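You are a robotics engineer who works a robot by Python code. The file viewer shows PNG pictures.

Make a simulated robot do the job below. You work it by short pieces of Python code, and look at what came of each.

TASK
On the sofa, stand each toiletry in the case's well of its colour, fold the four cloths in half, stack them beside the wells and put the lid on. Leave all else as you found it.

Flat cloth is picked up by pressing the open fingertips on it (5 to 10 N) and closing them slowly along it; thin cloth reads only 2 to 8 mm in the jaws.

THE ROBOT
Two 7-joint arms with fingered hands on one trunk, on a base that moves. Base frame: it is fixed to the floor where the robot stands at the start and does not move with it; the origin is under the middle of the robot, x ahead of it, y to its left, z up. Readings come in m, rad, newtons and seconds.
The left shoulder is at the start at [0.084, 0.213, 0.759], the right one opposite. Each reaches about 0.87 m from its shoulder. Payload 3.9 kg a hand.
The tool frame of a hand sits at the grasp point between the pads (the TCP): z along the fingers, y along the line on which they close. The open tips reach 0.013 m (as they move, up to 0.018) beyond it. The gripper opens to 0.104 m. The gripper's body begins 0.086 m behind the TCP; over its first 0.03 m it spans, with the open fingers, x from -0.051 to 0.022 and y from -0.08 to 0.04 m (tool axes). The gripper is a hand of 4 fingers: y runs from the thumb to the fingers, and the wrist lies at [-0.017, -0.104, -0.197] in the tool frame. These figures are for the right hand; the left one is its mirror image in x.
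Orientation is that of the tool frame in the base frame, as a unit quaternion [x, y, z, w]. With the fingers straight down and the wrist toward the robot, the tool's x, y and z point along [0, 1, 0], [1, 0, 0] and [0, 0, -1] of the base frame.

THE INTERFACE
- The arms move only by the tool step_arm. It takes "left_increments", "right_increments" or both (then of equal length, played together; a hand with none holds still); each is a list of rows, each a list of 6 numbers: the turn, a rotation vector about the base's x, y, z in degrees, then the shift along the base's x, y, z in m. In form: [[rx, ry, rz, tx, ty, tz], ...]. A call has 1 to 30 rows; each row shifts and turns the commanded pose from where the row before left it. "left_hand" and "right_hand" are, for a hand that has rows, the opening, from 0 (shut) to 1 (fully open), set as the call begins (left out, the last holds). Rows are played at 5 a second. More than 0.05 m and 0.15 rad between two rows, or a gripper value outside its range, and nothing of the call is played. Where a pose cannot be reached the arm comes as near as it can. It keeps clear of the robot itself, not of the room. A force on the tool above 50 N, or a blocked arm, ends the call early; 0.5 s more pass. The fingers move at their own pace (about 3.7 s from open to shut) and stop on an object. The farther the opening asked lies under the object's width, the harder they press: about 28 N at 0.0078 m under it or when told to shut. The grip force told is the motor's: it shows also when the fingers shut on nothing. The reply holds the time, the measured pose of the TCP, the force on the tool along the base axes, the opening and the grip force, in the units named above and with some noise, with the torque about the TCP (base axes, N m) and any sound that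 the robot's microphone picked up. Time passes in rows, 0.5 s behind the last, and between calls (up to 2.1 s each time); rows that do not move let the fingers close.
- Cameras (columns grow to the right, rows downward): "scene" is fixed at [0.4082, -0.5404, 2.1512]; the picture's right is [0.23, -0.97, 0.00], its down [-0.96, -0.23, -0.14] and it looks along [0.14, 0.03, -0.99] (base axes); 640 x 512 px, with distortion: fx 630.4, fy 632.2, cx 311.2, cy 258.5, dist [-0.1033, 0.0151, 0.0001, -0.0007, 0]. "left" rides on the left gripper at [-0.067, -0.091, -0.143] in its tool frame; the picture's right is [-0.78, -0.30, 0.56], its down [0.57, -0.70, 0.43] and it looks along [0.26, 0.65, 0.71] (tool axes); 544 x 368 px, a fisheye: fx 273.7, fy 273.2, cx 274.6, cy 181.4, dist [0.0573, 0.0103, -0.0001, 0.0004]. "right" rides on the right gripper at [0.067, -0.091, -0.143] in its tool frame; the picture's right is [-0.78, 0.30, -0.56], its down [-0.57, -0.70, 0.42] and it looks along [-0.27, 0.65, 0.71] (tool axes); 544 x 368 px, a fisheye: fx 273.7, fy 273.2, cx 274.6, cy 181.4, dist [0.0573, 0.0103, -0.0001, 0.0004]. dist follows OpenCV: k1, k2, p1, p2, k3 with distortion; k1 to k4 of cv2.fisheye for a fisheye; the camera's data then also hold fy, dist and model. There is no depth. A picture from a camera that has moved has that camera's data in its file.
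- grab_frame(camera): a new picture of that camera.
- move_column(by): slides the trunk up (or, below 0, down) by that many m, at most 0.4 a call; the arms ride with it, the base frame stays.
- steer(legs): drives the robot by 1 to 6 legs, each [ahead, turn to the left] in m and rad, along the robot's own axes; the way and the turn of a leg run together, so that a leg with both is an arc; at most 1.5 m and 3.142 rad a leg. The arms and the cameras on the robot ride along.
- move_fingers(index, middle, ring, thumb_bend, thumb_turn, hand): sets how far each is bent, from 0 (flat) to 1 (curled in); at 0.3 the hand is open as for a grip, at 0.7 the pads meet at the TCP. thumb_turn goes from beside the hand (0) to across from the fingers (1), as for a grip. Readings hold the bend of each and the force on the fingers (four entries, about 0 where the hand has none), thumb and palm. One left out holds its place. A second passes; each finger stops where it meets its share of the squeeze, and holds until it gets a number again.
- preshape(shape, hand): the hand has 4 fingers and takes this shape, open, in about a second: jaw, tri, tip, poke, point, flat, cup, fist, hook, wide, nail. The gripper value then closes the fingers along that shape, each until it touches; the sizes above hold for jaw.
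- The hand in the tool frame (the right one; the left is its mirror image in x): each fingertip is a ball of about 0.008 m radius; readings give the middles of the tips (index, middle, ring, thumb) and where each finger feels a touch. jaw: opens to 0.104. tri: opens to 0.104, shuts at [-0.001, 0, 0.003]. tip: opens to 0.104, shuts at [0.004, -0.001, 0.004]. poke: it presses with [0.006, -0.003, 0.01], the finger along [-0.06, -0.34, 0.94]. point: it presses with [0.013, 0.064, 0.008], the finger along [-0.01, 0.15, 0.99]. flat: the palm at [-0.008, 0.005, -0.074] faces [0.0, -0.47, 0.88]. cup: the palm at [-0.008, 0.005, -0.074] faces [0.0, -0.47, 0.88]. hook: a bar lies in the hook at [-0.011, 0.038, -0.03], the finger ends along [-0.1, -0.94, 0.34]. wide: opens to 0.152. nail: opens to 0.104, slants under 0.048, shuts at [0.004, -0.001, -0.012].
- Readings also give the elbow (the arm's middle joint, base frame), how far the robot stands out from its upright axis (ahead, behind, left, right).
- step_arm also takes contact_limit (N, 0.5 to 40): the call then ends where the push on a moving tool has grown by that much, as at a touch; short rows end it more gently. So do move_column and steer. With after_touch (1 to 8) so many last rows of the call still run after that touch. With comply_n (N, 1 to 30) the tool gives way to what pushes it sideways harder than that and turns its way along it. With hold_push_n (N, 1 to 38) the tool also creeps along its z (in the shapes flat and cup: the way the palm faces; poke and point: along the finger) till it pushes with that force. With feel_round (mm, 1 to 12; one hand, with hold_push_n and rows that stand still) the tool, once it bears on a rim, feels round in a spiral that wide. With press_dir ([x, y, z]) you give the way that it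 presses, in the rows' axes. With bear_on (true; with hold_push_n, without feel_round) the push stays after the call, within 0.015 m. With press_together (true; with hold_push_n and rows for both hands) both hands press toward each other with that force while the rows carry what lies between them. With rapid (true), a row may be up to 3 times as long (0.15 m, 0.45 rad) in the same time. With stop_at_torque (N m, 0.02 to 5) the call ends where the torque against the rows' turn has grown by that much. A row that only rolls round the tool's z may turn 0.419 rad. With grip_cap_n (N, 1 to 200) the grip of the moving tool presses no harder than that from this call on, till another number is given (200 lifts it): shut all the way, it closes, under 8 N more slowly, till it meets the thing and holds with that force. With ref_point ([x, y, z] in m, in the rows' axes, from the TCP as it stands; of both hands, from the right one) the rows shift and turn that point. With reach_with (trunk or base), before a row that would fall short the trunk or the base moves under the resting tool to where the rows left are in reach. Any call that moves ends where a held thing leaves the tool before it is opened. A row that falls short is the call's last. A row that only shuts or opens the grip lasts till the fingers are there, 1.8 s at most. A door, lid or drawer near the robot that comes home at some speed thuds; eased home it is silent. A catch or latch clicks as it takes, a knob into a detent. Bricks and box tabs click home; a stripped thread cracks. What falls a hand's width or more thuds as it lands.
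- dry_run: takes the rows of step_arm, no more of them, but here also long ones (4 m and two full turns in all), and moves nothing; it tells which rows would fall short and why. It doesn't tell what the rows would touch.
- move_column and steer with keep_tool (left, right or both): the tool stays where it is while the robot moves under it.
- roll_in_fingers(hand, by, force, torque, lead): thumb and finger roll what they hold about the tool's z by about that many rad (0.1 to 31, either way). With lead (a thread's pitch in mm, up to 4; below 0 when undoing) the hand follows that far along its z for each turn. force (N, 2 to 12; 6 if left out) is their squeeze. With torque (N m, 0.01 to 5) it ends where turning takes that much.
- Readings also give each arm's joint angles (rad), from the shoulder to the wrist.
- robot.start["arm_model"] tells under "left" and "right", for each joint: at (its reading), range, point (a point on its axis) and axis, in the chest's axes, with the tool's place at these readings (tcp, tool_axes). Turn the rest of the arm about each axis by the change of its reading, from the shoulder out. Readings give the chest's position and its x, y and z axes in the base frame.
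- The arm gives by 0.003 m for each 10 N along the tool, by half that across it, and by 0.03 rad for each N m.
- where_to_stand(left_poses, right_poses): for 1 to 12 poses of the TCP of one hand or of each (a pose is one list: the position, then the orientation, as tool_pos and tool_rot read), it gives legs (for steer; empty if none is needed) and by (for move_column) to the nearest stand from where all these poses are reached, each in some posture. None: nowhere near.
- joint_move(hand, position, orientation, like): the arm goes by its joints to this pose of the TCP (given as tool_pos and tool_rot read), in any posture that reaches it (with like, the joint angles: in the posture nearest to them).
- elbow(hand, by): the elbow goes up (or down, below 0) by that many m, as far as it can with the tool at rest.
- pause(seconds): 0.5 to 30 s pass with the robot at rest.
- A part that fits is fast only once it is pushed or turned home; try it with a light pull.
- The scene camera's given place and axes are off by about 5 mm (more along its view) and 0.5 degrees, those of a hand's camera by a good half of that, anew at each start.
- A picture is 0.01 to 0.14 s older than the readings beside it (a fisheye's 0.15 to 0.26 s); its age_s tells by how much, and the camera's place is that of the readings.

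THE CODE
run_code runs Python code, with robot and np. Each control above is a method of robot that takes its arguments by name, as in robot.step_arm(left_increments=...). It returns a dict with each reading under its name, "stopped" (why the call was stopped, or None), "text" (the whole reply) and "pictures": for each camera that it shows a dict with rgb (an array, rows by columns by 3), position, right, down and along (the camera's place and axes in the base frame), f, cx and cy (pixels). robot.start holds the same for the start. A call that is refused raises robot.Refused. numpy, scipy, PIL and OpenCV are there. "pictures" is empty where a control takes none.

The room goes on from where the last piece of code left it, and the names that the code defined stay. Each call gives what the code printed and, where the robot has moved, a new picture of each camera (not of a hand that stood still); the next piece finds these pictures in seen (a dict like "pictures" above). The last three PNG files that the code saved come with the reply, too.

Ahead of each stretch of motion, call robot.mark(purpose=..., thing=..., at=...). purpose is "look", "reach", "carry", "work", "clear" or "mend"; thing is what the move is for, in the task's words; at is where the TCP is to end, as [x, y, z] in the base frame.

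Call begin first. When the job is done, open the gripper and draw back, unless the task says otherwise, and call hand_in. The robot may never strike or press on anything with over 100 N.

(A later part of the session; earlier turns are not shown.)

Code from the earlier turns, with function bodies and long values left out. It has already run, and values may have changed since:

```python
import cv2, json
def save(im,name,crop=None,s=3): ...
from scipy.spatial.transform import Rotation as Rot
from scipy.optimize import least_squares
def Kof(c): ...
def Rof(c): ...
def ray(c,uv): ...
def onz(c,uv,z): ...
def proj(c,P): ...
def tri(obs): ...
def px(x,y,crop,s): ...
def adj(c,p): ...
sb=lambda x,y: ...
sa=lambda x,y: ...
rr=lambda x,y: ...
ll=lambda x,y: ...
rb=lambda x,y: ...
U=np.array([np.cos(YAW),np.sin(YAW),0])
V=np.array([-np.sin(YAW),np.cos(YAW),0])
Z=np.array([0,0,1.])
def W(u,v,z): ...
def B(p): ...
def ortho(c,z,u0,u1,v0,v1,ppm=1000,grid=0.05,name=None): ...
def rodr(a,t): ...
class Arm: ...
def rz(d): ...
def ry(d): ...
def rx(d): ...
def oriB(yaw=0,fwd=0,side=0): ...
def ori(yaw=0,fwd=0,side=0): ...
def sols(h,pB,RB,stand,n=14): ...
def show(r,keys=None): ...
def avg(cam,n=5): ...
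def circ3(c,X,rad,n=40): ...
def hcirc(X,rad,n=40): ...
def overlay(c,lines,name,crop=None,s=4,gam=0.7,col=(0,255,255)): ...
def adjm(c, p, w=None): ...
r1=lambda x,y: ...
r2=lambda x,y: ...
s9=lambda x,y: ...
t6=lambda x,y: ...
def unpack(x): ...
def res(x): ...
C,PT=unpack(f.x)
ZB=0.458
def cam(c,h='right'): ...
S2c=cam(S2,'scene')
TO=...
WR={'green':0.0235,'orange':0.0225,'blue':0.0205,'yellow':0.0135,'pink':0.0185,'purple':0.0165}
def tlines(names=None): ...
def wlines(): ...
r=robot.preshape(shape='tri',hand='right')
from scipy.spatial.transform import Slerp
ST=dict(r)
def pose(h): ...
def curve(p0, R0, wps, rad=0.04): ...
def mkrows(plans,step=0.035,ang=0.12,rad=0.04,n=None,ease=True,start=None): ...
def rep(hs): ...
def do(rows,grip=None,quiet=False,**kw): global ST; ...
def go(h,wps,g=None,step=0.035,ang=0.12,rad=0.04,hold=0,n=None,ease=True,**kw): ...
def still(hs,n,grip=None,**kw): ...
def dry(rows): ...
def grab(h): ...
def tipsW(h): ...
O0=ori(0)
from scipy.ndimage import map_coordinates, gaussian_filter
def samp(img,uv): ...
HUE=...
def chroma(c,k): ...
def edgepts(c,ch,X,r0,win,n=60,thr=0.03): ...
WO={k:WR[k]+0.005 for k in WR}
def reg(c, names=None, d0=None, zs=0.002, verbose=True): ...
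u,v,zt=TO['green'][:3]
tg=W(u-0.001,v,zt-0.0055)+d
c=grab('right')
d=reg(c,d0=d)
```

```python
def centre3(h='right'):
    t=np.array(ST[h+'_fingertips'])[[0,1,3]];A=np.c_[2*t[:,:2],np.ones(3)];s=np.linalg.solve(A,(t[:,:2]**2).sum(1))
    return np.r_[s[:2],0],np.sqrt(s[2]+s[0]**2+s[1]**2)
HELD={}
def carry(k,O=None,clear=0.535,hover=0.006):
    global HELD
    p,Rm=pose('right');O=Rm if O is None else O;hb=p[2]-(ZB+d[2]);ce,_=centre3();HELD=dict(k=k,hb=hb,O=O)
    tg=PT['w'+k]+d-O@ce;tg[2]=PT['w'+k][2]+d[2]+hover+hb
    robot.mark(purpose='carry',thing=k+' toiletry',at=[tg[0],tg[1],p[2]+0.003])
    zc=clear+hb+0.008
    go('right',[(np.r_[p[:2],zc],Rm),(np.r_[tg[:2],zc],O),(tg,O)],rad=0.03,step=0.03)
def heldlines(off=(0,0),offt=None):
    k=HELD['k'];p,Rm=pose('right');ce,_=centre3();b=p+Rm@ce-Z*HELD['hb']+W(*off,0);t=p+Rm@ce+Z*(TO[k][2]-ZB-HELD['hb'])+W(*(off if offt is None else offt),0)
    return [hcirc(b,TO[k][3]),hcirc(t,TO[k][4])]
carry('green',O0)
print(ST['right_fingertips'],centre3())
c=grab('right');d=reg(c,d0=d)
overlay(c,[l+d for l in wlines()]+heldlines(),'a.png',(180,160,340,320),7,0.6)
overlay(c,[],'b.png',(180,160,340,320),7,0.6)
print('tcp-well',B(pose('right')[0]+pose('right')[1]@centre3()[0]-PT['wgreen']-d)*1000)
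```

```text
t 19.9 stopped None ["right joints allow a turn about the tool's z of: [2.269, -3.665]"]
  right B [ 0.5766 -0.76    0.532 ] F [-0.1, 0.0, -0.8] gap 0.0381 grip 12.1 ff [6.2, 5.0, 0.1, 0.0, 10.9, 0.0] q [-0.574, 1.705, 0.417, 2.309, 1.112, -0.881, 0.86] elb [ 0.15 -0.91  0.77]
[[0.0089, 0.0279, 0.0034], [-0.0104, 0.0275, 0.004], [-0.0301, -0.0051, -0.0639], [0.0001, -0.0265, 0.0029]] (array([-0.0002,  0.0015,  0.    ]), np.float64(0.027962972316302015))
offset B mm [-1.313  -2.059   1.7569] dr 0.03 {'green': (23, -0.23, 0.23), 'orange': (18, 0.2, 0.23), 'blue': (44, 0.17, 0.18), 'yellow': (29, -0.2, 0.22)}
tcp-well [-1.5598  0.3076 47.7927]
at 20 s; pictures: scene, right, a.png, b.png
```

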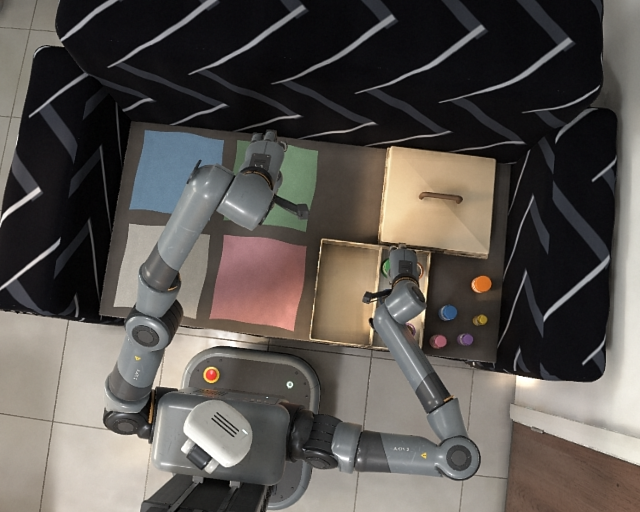

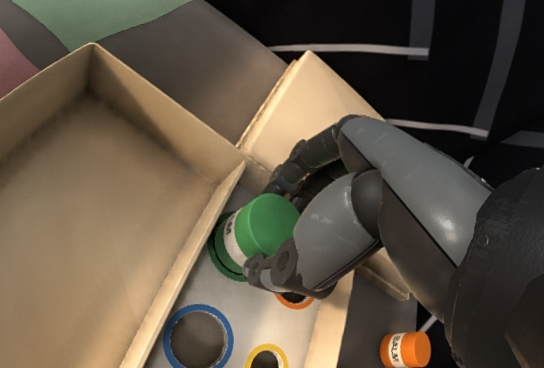

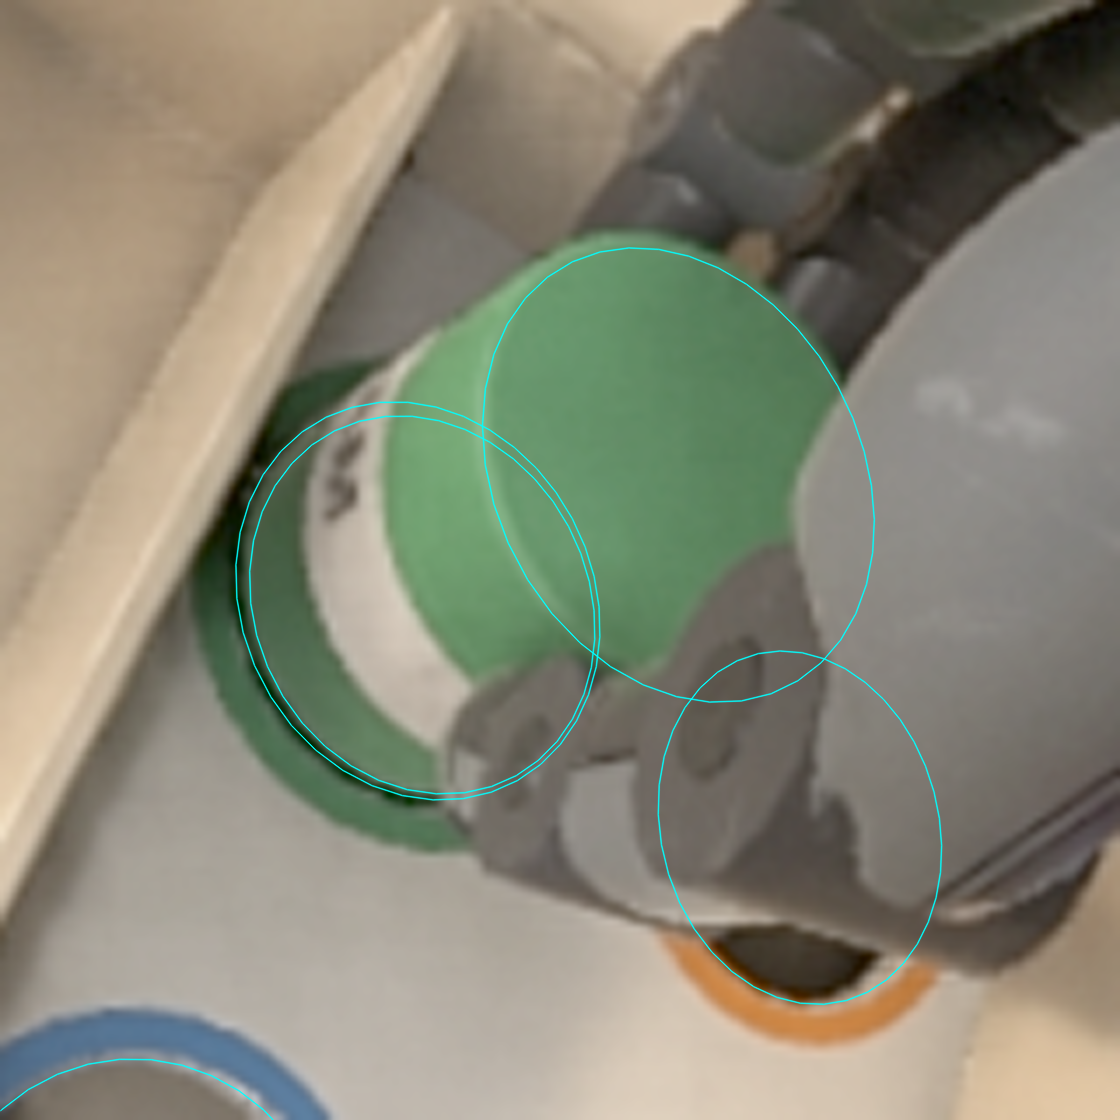

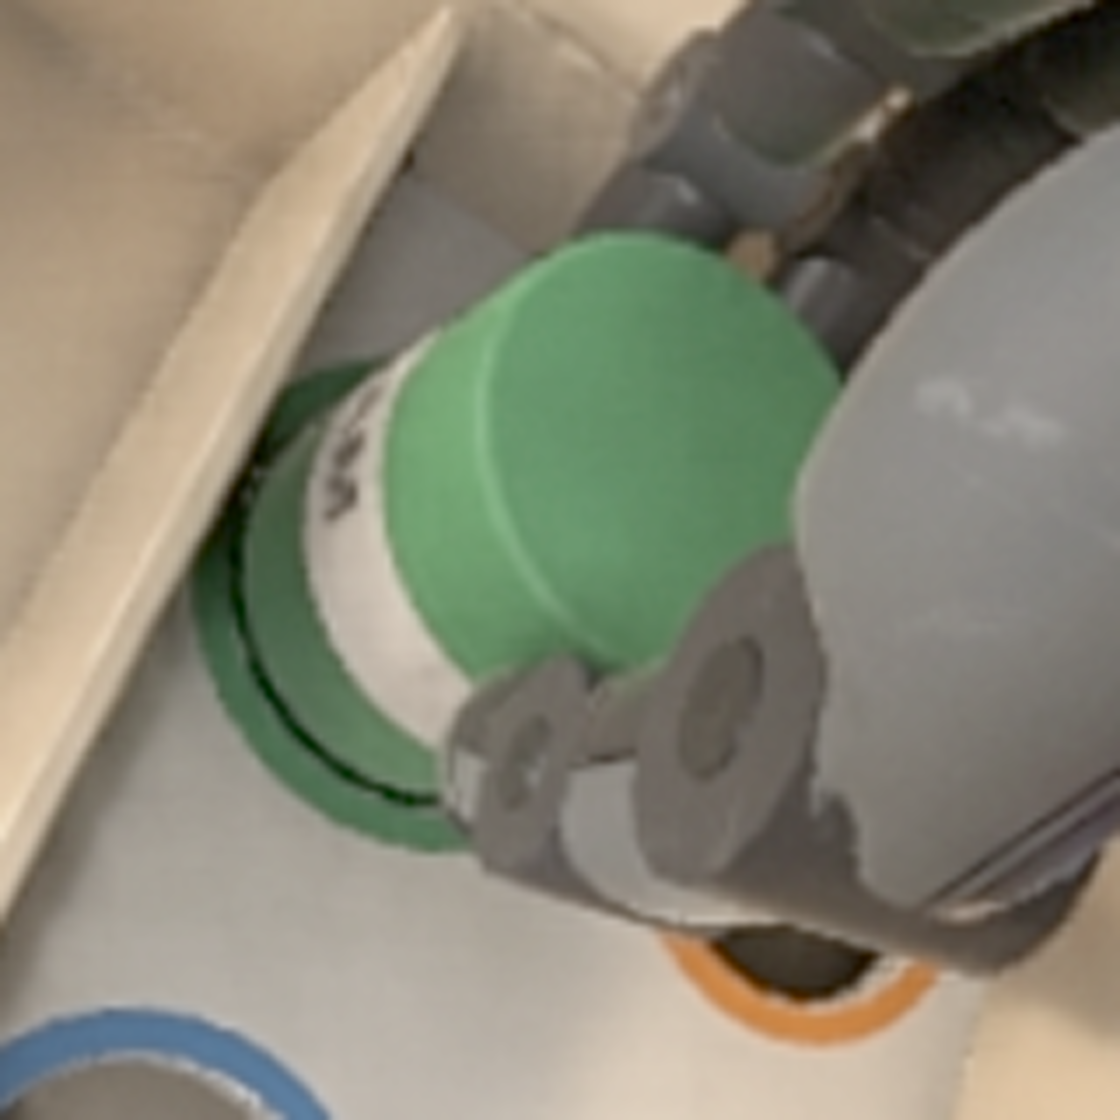

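```python
p,Rm=pose('right')
rows=[[0,0,0,*W(0.002,-0.0005,-0.001)]]+[[0,0,0,0,0,-0.005]]*6
do({'right':rows},contact_limit=3)
print(ST['right_fingertips'], 'bottom z',pose('right')[0][2]-HELD['hb'])
c=grab('right');d2=reg(c,d0=d)
overlay(c,[l+d2 for l in wlines()]+heldlines(),'a.png',(160,130,360,330),6,0.6)
```

```text
t 21.8 stopped stopped in row 7 (right hand): the force on the tool changed by as much as was asked; the commanded pose now lies on the row's line, as far along as the tool got ["right joints allow a turn about the tool's z of: [2.094, -1.92]", "stopped in row 7 (right hand): the force on the tool changed by as much as was asked; the commanded pose now lies on the row's line, as far along as the tool got"]
  right B [ 0.5789 -0.761   0.5103] F [0.1, 0.0, -1.1] gap 0.0378 grip 12.2 ff [6.2, 5.3, 0.1, 0.0, 11.2, 0.1] q [-0.571, 1.747, 0.328, 2.293, 1.044, -0.799, 0.92] elb [ 0.16 -0.91  0.78]
[[0.0089, 0.0279, 0.0034], [-0.0109, 0.0264, 0.0042], [-0.0301, -0.0051, -0.0639], [-0.0008, -0.0275, 0.0031]] bottom z 0.4651042868209545
offset B mm [ 0.224  -1.8809  1.8565] dr 0.11 {'green': (23, -0.12, 0.23), 'orange': (19, 0.01, 0.11), 'blue': (41, 0.17, 0.18), 'yellow': (26, -0.18, 0.18)}
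at 22 s; pictures: scene, right, a.png
```

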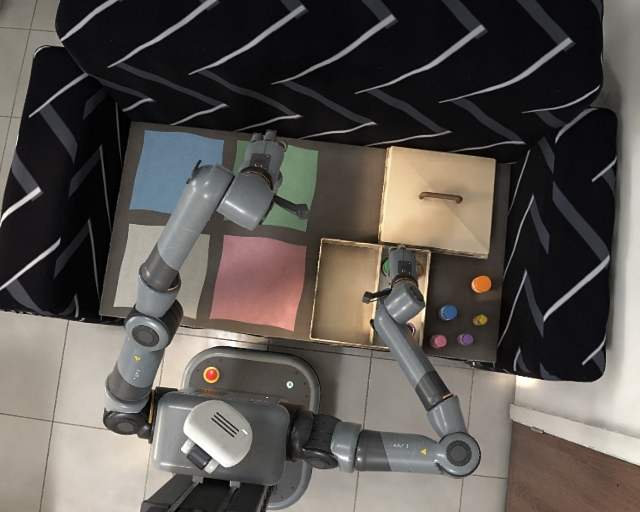

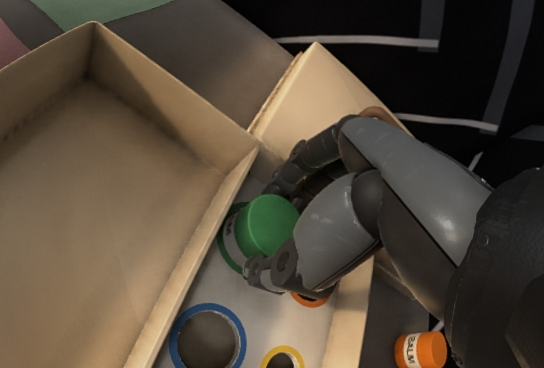

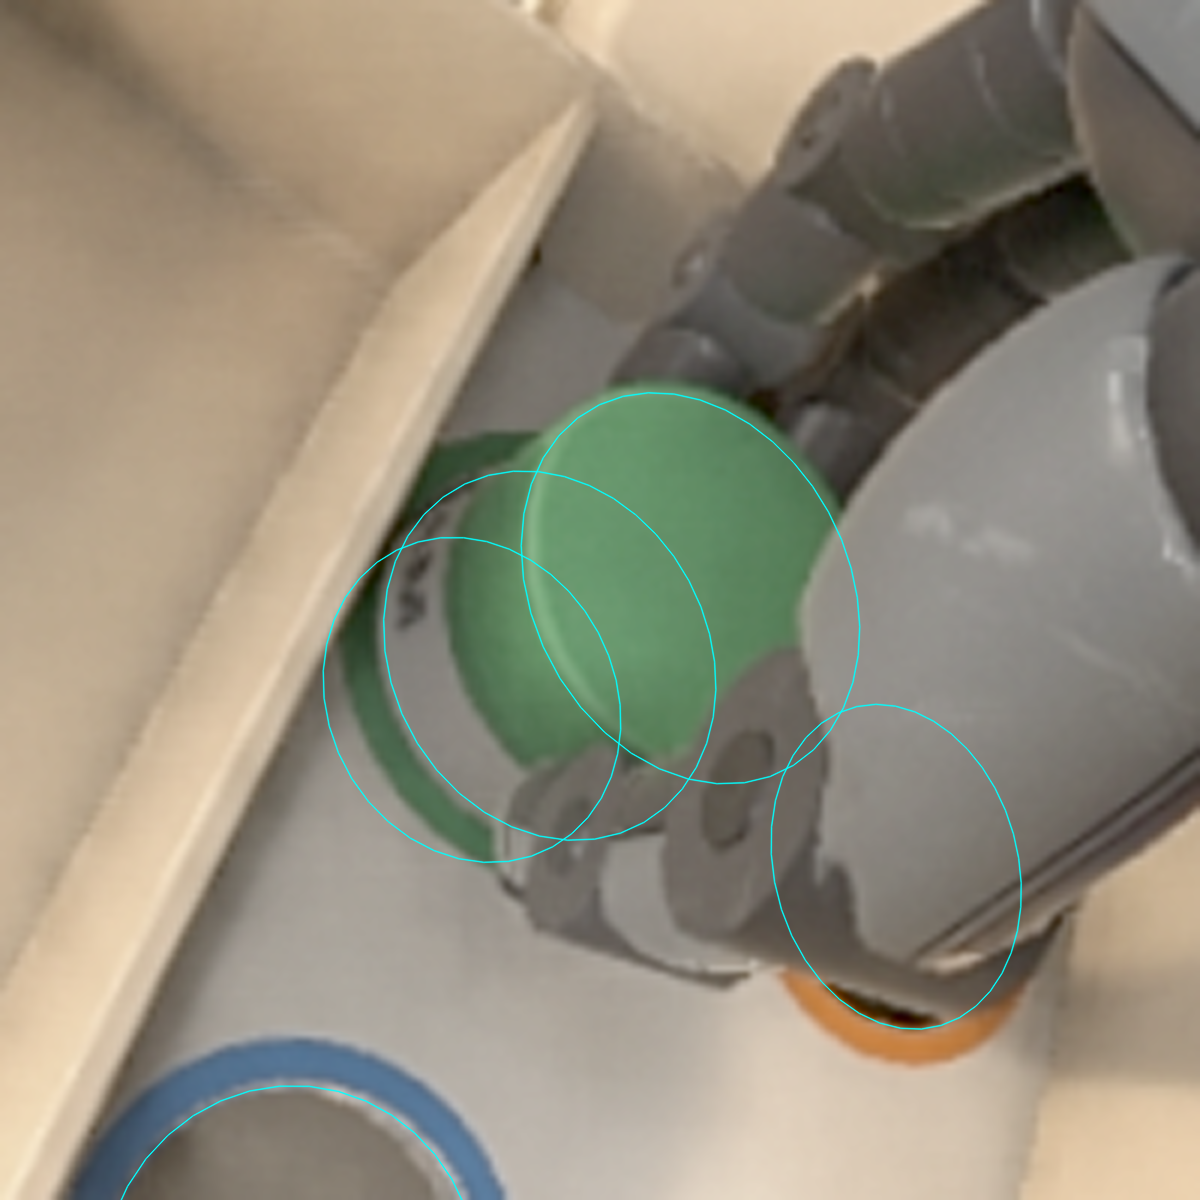

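```python
DW=d2.copy()
def release(gap,nxt,dn,gnext,O=None,zc=0.565,zh=0.045):
    k=HELD['k'];p,Rm=pose('right');O=O0 if O is None else O
    robot.mark(purpose='clear',thing=k+' toiletry',at=[p[0],p[1],zc])
    still(['right'],1,{'right':gap/0.104},quiet=True)
    if nxt is None: return
    u,v,zt=TO[nxt][:3];tg=W(u-0.001,v,zt+zh)+dn
    go('right',[(p+[0,0,0.02],Rm)],step=0.02,ease=False,quiet=True)
    robot.mark(purpose='reach',thing=nxt+' toiletry',at=list(W(u,v,zt-0.005)))
    zc=max(zc,tg[2]+0.012)
    go('right',[(np.r_[p[:2],zc],Rm),(np.r_[tg[:2],zc],O),(tg,O)],g=gnext/0.104,rad=0.04)
d=W(-0.0035,-0.0023,-0.002)
release(0.047,'orange',d,0.058,zh=0.035)
c=grab('right');d=reg(c,d0=d,names=['orange','blue','yellow','pink','purple'])
overlay(c,[l+d for l in tlines(['orange','blue','yellow','pink','purple'])+wlines()]+[circ3(c,t,0.008) for t in tipsW('right')],'a.png',(0,60,360,368),4,0.6)
```

```text
t 26.7 stopped None ["right joints allow a turn about the tool's z of: [2.443, -1.571]"]
  right B [ 0.5642 -1.0037  0.5393] F [0.1, 0.1, -0.1] gap 0.0559 grip 0.0 ff [0.1, 0.0, 0.0, 0.0, 0.0, 0.1] q [-0.494, 1.487, 0.534, 1.7, 1.573, -1.0, -0.054] elb [ 0.13 -0.91  0.72]
offset B mm [ 0.7362 -2.9469 -4.0802] dr -0.08 {'orange': (45, -0.01, 0.12), 'yellow': (19, -0.01, 0.1)}
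at 27 s; pictures: scene, right, a.png
```

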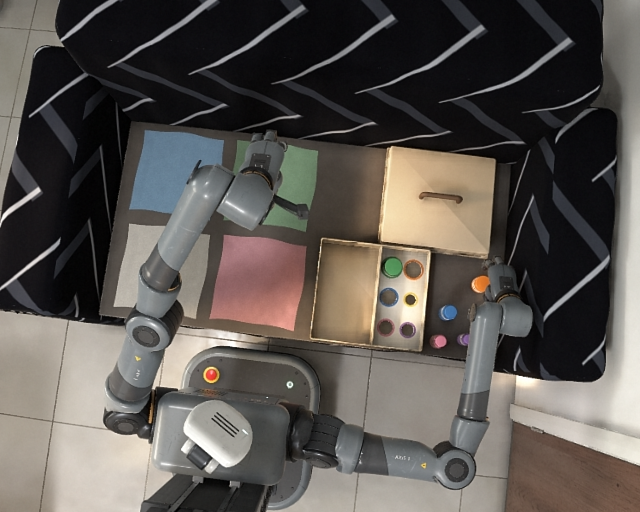

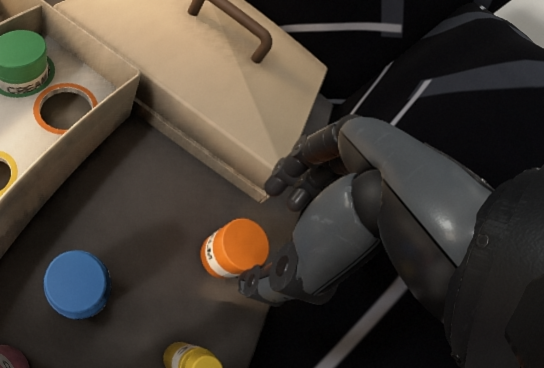

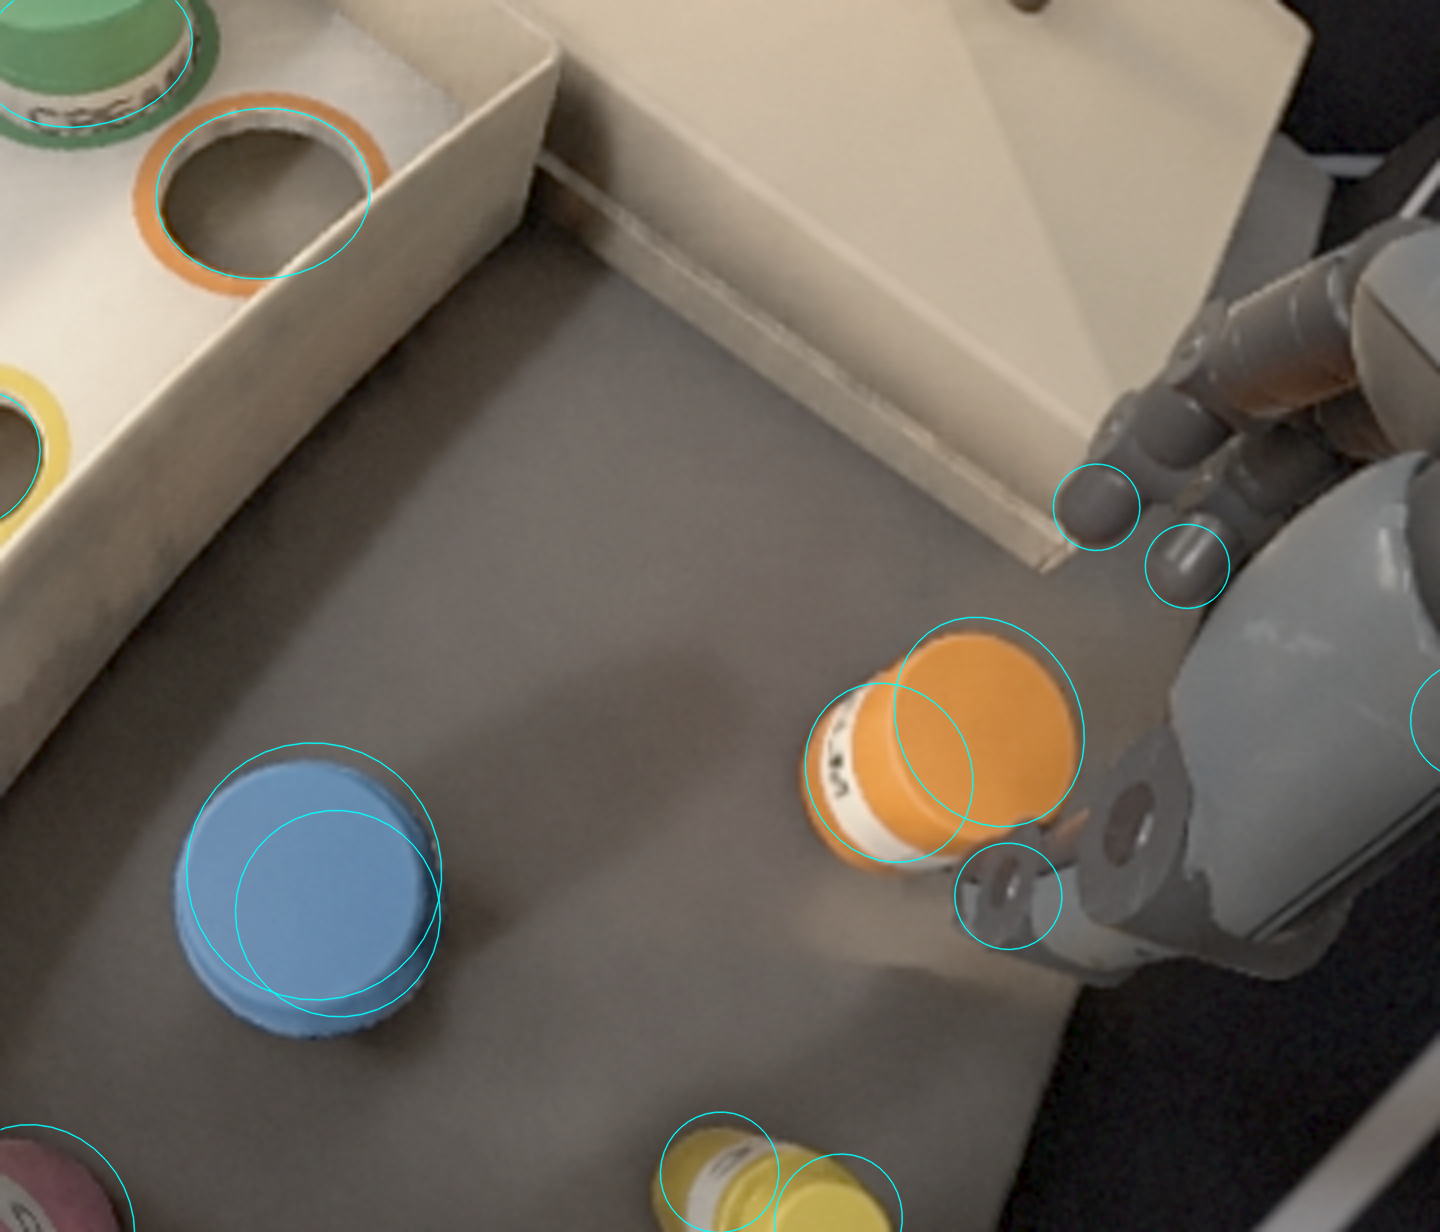

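```python
S3=cam(avg('scene'),'scene')
names=['orange','blue','yellow','pink','purple']
a=reg(S2c,names,zs=1e-5);b=reg(S3,names,zs=1e-5)
for k in names: print(k,B(reg(S3,[k],zs=1e-5,verbose=False)-reg(S2c,[k],zs=1e-5,verbose=False))*1000)
def fitcyl(c,k,dz,d0,verbose=True):
    u,v,zt,rb_,rc=TO[k];X=W(u,v,0)+np.r_[d0[:2],0];ch=chroma(c,k)
    for win in(0.006,0.003,0.002):
        E=[]
        for z,rad,sg in((zt+dz,rc,1),(ZB+dz+0.002,rb_,-1)):
            e=edgepts(c,ch,X+Z*z,rad,win,thr=0.04)
            if len(e):
                q=np.atleast_2d(onz(c,e,z))-X;q=q[:,:2]/np.linalg.norm(q[:,:2],axis=1,keepdims=True);w=(X-c['position'])[:2];w/=np.linalg.norm(w)
                e=e[sg*(q@w)>0.1]
            if len(e)>2:E.append((np.atleast_2d(onz(c,e,z))[:,:2],rad))
        f=least_squares(lambda x:np.r_[np.concatenate([(np.linalg.norm(P-x[:2],axis=1)-rad-x[2])/0.0003 for P,rad in E]),x[2]/0.0003],np.r_[X[:2],0],loss='cauchy',x_scale=0.001)
        X=np.r_[f.x[:2],0]
    dd=X-W(u,v,0)+Z*dz
    if verbose:print(k,'off',B(dd)*1000,'dr',round(f.x[2]*1000,2),[len(P) for P,_ in E],round(float(np.median(np.abs(f.fun))*0.3),2))
    return dd
for dz in(-0.002,-0.004): d=fitcyl(c,'orange',dz,W(-0.002,-0.002,0))
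d=fitcyl(c,'orange',-0.003,d)
overlay(c,[l+d for l in tlines(names)],'a.png',(0,180,330,368),4,0.6)
```

```text
offset B mm [ 0.019  -0.2587  0.    ] dr 0.06 {'orange': (44, 0.0, 0.37)}
offset B mm [ 3.2572 -0.0062  0.    ] dr 0.08 {'orange': (40, 0.03, 0.34)}
orange [ 3.308   0.2229 -0.    ]
Traceback (most recent call last):
  File "code18", line 4, in <module>
    for k in names: print(k,B(reg(S3,[k],zs=1e-5,verbose=False)-reg(S2c,[k],zs=1e-5,verbose=False))*1000)
                              ~~~^^^^^^^^^^^^^^^^^^^^^^^^^^^^^^
  File "code13", line 28, in reg
    f=least_squares(rs,np.r_[d,0],loss='cauchy',x_scale=0.001);d=f.x[:3]
  File "code13", line 27, in rs
    return np.r_[np.concatenate(list(o.values()))/0.0004,(x[2]-z0)/zs*3,x[3]/0.0005*3] if flat else o
                 ~~~~~~~~~~~~~~^^^^^^^^^^^^^^^^^^
ValueError: need at least one array to concatenate
at 27 s; pictures: none, as the robot has not moved
```

```python
def shift_patch(a,b,P,half=9):
    uv=proj(a,P);x,y=int(round(uv[0])),int(round(uv[1]))
    A=cv2.cvtColor(a['rgb'],cv2.COLOR_RGB2GRAY).astype(np.float32);Bm=cv2.cvtColor(b['rgb'],cv2.COLOR_RGB2GRAY).astype(np.float32)
    T=A[y-half:y+half+1,x-half:x+half+1];M=np.array([[1,0,x-half],[0,1,y-half]],np.float32)
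    cc,M=cv2.findTransformECC(T,Bm,M,cv2.MOTION_TRANSLATION,(3,100,1e-5),None,1)
    s=M[:,2]-[x-half,y-half];return B(onz(a,uv+s,P[2])-P),cc
for k in['worange','wblue','wyellow','wpink','wpurple','caseFL','caseNL','caseNR','lidFL','greenFR']:
    s,cc=shift_patch(S2c,S3,PT[k]);print(k,s*1000,round(cc,2))
def fitcyl(c,k,dz,d0,verbose=True):
    u,v,zt,rb_,rc=TO[k];X=W(u,v,0)+np.r_[d0[:2],0];ch=chroma(c,k)
    for win in(0.006,0.003,0.002):
        E=[]
        for z,rad,sg in((zt+dz,rc,1),(ZB+dz+0.002,rb_,-1)):
            e=edgepts(c,ch,X+Z*z,rad,win,thr=0.04)
            if len(e):
                q=np.atleast_2d(onz(c,e,z))-X;q=q[:,:2]/np.linalg.norm(q[:,:2],axis=1,keepdims=True);w=(X-c['position'])[:2];w/=np.linalg.norm(w)
                e=e[sg*(q@w)>0.1]
            if len(e)>2:E.append((np.atleast_2d(onz(c,e,z))[:,:2],rad))
        f=least_squares(lambda x:np.r_[np.concatenate([(np.linalg.norm(P-x[:2],axis=1)-rad-x[2])/0.0003 for P,rad in E]),x[2]/0.0003],np.r_[X[:2],0],loss='cauchy',x_scale=0.001)
        X=np.r_[f.x[:2],0]
    dd=X-W(u,v,0)+Z*dz
    if verbose:print(k,'off',B(dd)*1000,'dr',round(f.x[2]*1000,2),[len(P) for P,_ in E],round(float(np.median(np.abs(f.fun))*0.3),2))
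    return dd
for dz in(-0.002,-0.004): d=fitcyl(c,'orange',dz,W(-0.002,-0.002,0))
d=fitcyl(c,'orange',-0.003,d)
overlay(c,[l+d for l in tlines(names)],'a.png',(0,180,330,368),4,0.6)
```

```text
worange [3.4728 0.6463 0.    ] 0.94
wblue [ 2.8631 -0.2951  0.    ] 0.95
wyellow [ 3.2042 -0.4945  0.    ] 0.98
wpink [ 3.4696 -0.1659  0.    ] 0.98
wpurple [ 3.3772 -0.6672  0.    ] 0.97
caseFL [1.8753 0.4431 0.    ] 0.98
caseNL [ 1.4783 -0.5279 -0.    ] 0.92
caseNR [ 4.2281 -0.2074 -0.    ] 0.86
lidFL [ 0.0288  0.0485 -0.    ] 1.0
greenFR [ 0.0054 -0.073   0.    ] 1.0
orange off [-3.9254 -1.9694 -2.    ] dr 0.24 [28, 25] 0.11
orange off [-2.9637 -2.6206 -4.    ] dr 0.55 [28, 25] 0.13
orange off [-3.4518 -2.2862 -3.    ] dr 0.39 [28, 25] 0.1
at 27 s; pictures: a.png
```

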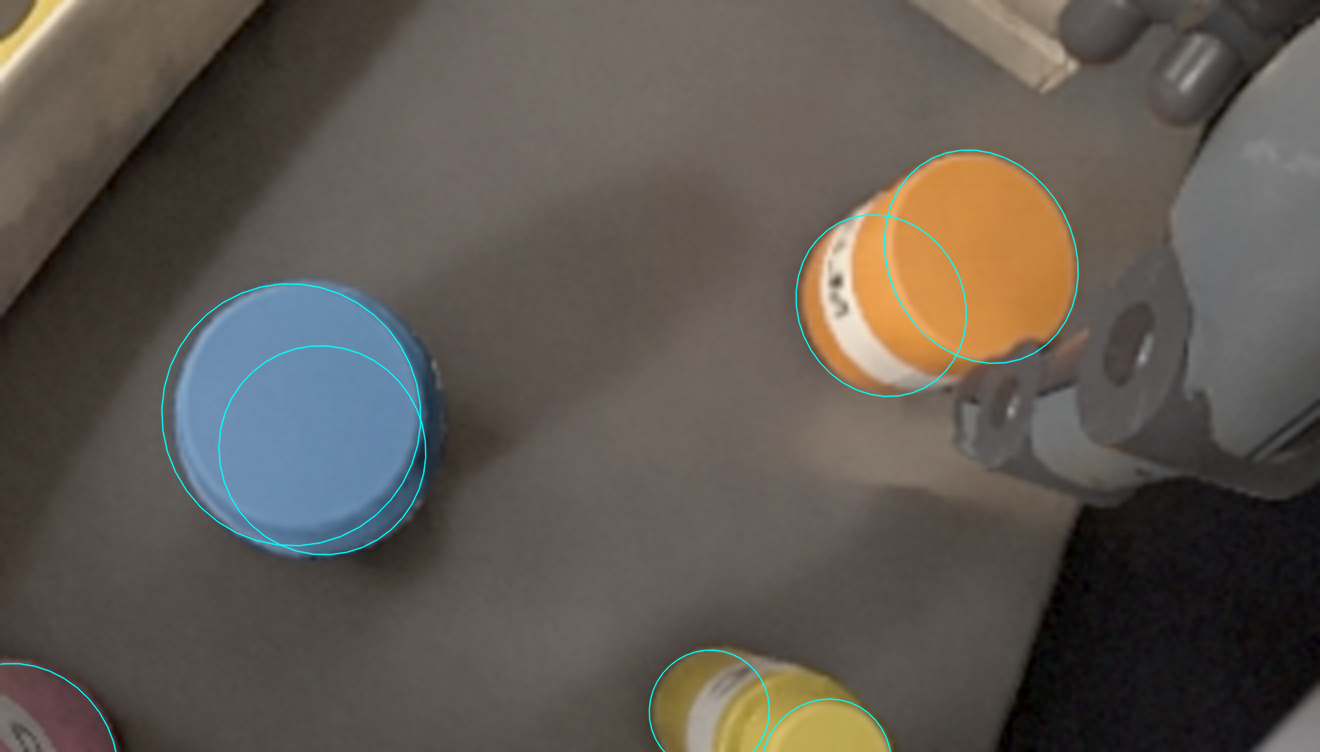

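```python
def movecase(du,dv,deg,about):
    for k in list(PT):
        if k[0]=='w' or k.startswith('case'): PT[k]=rz(deg)@(PT[k]-about)+about+W(du,dv,0)
movecase(0.0032,-0.0002,0.35,(PT['wblue']+PT['wyellow'])/2)
DW=W(-0.0013,-0.002,0.0017)
def pick(k,d,depth=0.0055,O=None,n=5):
    O=O0 if O is None else O;u,v,zt=TO[k][:3];tg=W(u,v,zt-depth)+d-O@np.array([0,0.0012,0])
    go('right',[(tg+[0,0,0.015],O),(tg,O)],step=0.02,quiet=True)
    still(['right'],n,{'right':(2*TO[k][4]-0.014)/0.104},grip_cap_n=12)
    print(ST['right_fingertips'],centre3())
def carry(k,O=None,clear=0.535,hover=0.006):
    global HELD,d
    p,Rm=pose('right');O=Rm if O is None else O;hb=p[2]-(ZB+d[2]);ce,_=centre3();HELD=dict(k=k,hb=hb,O=O);d=DW.copy()
    tg=PT['w'+k]+d-O@ce;tg[2]=PT['w'+k][2]+d[2]+hover+hb
    robot.mark(purpose='carry',thing=k+' toiletry',at=[tg[0],tg[1],p[2]+0.005])
    zc=clear+hb+0.008
    go('right',[(np.r_[p[:2],zc],Rm),(np.r_[tg[:2],zc],O),(tg,O)],rad=0.03,step=0.03)
def check(names):
    global d,c
    k=HELD['k'];c=grab('right');d=reg(c,names,d0=d)
    overlay(c,[l+d for l in wlines()]+heldlines(),'a.png',(170,160,330,320),7,0.6)
    overlay(c,[],'b.png',(170,160,330,320),7,0.6)
    e=B(pose('right')[0]+pose('right')[1]@centre3()[0]-Z*HELD['hb']-PT['w'+k]-d);print('bottom-well mm',e*1000,ST['right_fingertips']);return e
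pick('orange',d,0.005)
assert ST['right_finger_gap']>0.033
carry('orange',ori(-8))
e=check(['green','orange','blue','yellow'])
```

```text
t 29.7 stopped None ["right joints allow a turn about the tool's z of: [3.142, -1.571]"]
  right B [ 0.5642 -1.0029  0.4982] F [0.3, 0.2, -0.1] gap 0.034 grip 12.5 ff [5.8, 5.1, 0.0, 0.0, 10.5, 0.0] q [-0.49, 1.468, 0.431, 1.703, 1.545, -0.894, -0.058] elb [ 0.12 -0.91  0.71]
[[0.0092, 0.0262, 0.0046], [-0.0109, 0.025, 0.0041], [-0.0304, -0.0062, -0.0635], [-0.0003, -0.0249, 0.003]] (array([0.0006, 0.0014, 0.    ]), np.float64(0.026281655669131956))
t 32.5 stopped None ["right joints allow a turn about the tool's z of: [2.269, -3.665]"]
  right B [ 0.5818 -0.8188  0.5329] F [0.2, 0.0, -0.6] gap 0.034 grip 12.4 ff [5.9, 5.0, 0.0, 0.0, 10.8, 0.1] q [-0.609, 1.648, 0.461, 2.211, 1.117, -0.923, 0.84] elb [ 0.14 -0.91  0.76]
offset B mm [-2.229  -2.8646 -2.2359] dr 0.02 {'green': (39, -0.21, 0.34), 'orange': (35, -0.14, 0.3), 'blue': (60, 0.22, 0.23), 'yellow': (44, -0.11, 0.31)}
bottom-well mm [0.5393 0.8202 9.4799] [[0.0092, 0.0262, 0.0046], [-0.0109, 0.025, 0.0041], [-0.0295, -0.0037, -0.0632], [-0.0003, -0.0249, 0.003]]
at 33 s; pictures: scene, right, a.png, b.png
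```

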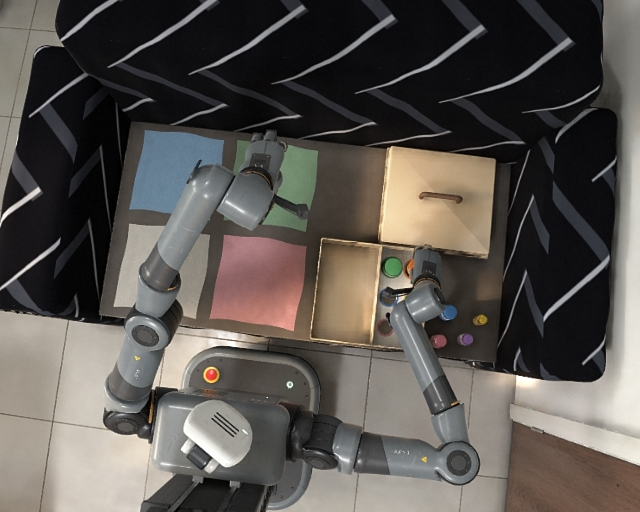

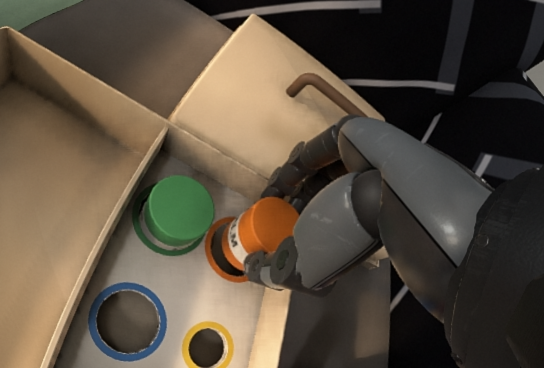

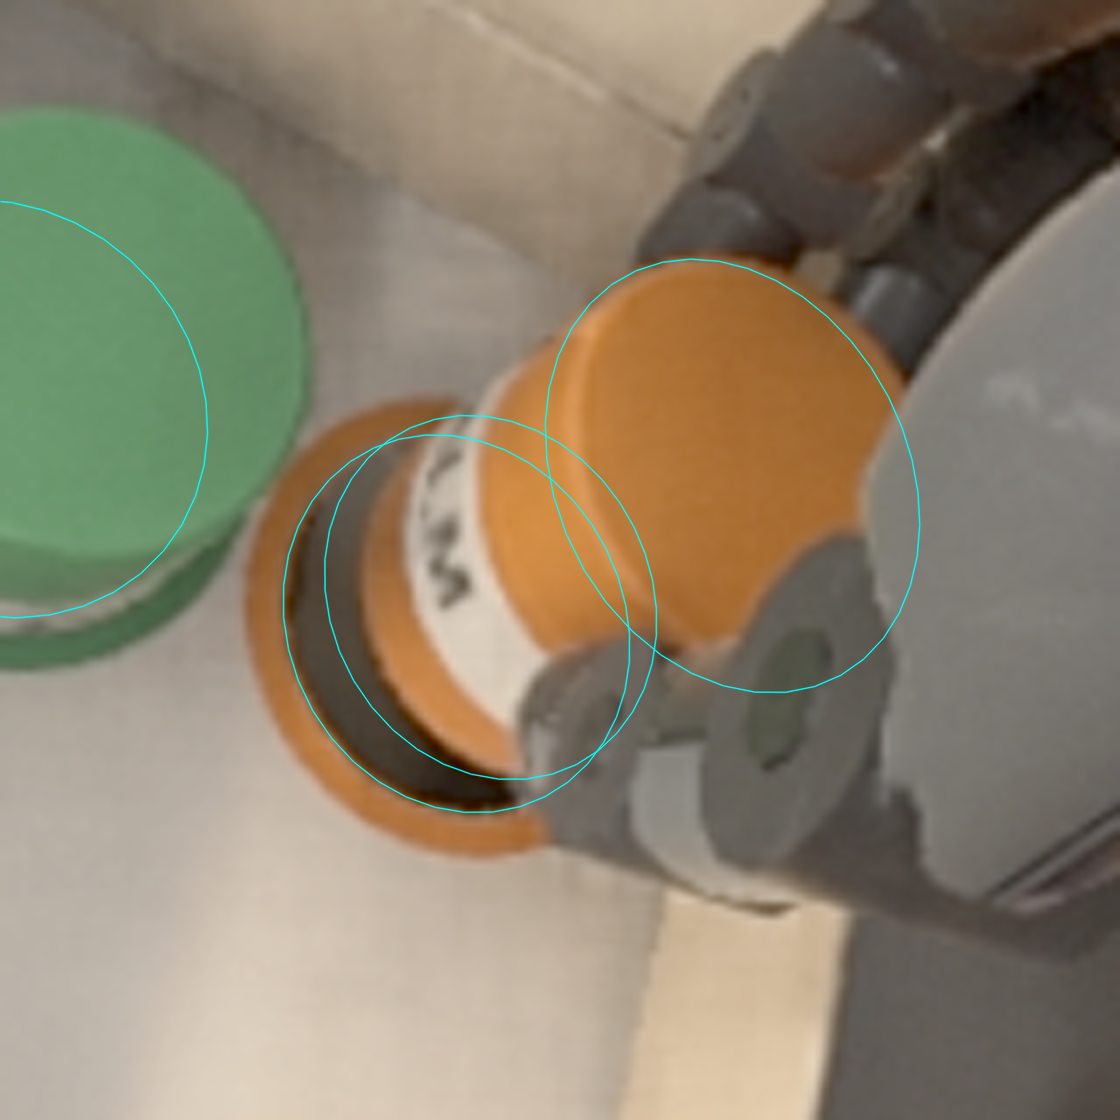

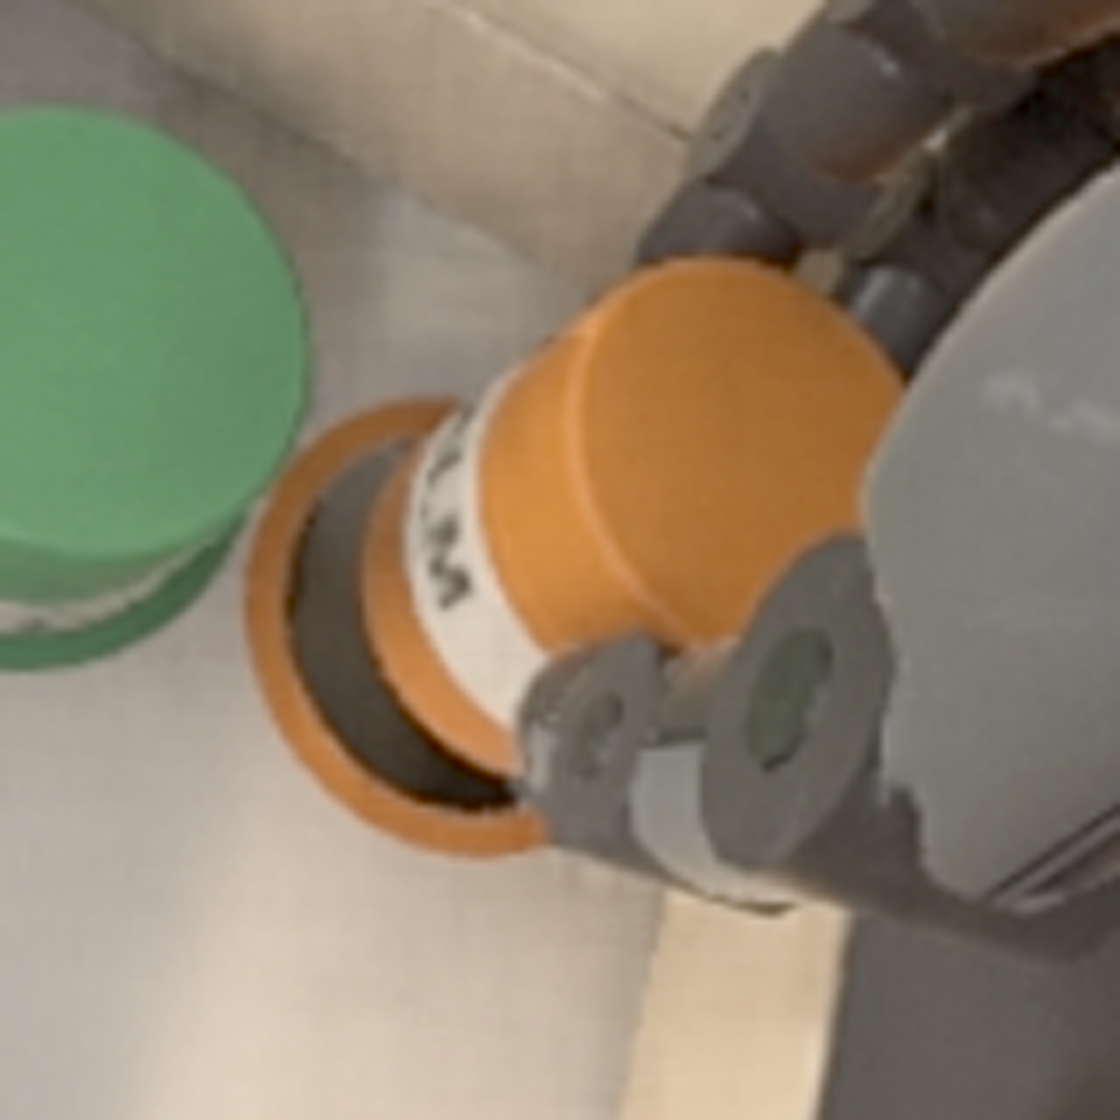

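```python
def circfit(c,pts,z,r0,sr=0.0004,crop=(170,160),s=7):
    P=onz(c,[px(x,y,crop,s) for x,y in pts],z)[:,:2];w=P.mean(0)-c['position'][:2]
    k=HELD['k'];x0=pose('right')[0][:2]
    f=least_squares(lambda x:np.r_[(np.linalg.norm(P-x[:2],axis=1)-x[2])/0.0002,(x[2]-r0)/sr],np.r_[x0,r0],x_scale=0.001)
    return np.r_[f.x[:2],z],f.x[2],np.abs(f.fun[:-1]).mean()*0.2
p,Rm=pose('right');zb=p[2]-HELD['hb'];zt=zb+TO['orange'][2]-ZB
top=[(640,270),(700,256),(760,265),(820,293),(870,335),(905,380),(590,330),(577,400),(585,480),(615,560),(660,620)]
bot=[(385,490),(367,540),(363,590),(372,640),(395,690),(435,737),(480,768),(510,778)]
for dz in(0,0.002):
    X,rad,er=circfit(c,top,zt+dz,0.0195);print('top',B(X-PT['worange']-d)*1000,rad,er,'rel tcp',B(X-p)*1000)
    X,rad,er=circfit(c,bot,zb+dz,0.020);print('bot',B(X-PT['worange']-d)*1000,rad,er,'rel tcp',B(X-p)*1000)
print(Rm.T@O0,Rm[:,2])
```

```text
top [ 2.6343 -1.3802 57.4832] 0.020709093674956946 0.28723973603730185 rel tcp [ 3.5287 -1.791   4.8   ]
bot [ 1.506  -3.2169  9.4832] 0.020616741956300488 0.09009206553611251 rel tcp [  2.4004  -3.6277 -43.2   ]
top [ 1.3638 -0.2287 59.4832] 0.020419024664919412 0.28172629600884536 rel tcp [ 2.2582 -0.6395  6.8   ]
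bot [ 0.6635 -2.4132 11.4832] 0.02048595690258943 0.07470553690438379 rel tcp [  1.5579  -2.824  -41.2   ]
[[ 0.9911  0.1333  0.0057]
 [-0.1333  0.9911 -0.0001]
 [-0.0056 -0.0007  1.    ]] [-0.0001 -0.0057 -1.    ]
at 33 s; pictures: none, as the robot has not moved
```

```python
def insert(du,dv,ru=0,rv=0,h=0.0095):
    n=int(np.ceil((h+0.024)/0.005))
    rows=[[*(ru*U+rv*V),*W(du,dv,-0.001)]]+[[0,0,0,0,0,-0.005]]*n
    r=do({'right':rows},contact_limit=3,quiet=True)
    zb=pose('right')[0][2]-HELD['hb']-d[2];print(ST['right_fingertips'],'bottom z',zb);return zb
zb=insert(-0.0014,0.0013,2,0)
c=grab('right');d2=reg(c,['green','orange','blue','yellow'],d0=d)
overlay(c,[l+d2 for l in wlines()],'a.png',(160,130,360,330),6,0.6)
```

```text
t 34.8 stopped stopped in row 8 (right hand): the force on the tool changed by as much as was asked; the commanded pose now lies on the row's line, as far along as the tool got ["right joints allow a turn about the tool's z of: [2.094, -3.665]", "stopped in row 8 (right hand): the force on the tool changed by as much as was asked; the commanded pose now lies on the row's line, as far along as the tool got"]
  right B [ 0.5807 -0.8178  0.503 ] F [0.1, 0.0, 1.3] gap 0.0335 grip 12.4 ff [6.0, 4.9, 0.0, 0.1, 10.7, 0.0] q [-0.602, 1.658, 0.358, 2.196, 1.068, -0.831, 0.88] elb [ 0.14 -0.91  0.76]
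[[0.0092, 0.0262, 0.0046], [-0.0109, 0.025, 0.0041], [-0.0295, -0.0037, -0.0632], [-0.0003, -0.0249, 0.003]] bottom z 0.46203588441583543
offset B mm [-1.5774 -2.8248  0.1825] dr 0.12 {'green': (38, -0.17, 0.22), 'orange': (28, -0.18, 0.21), 'blue': (53, 0.19, 0.19), 'yellow': (41, -0.11, 0.26)}
at 35 s; pictures: scene, right, a.png
```

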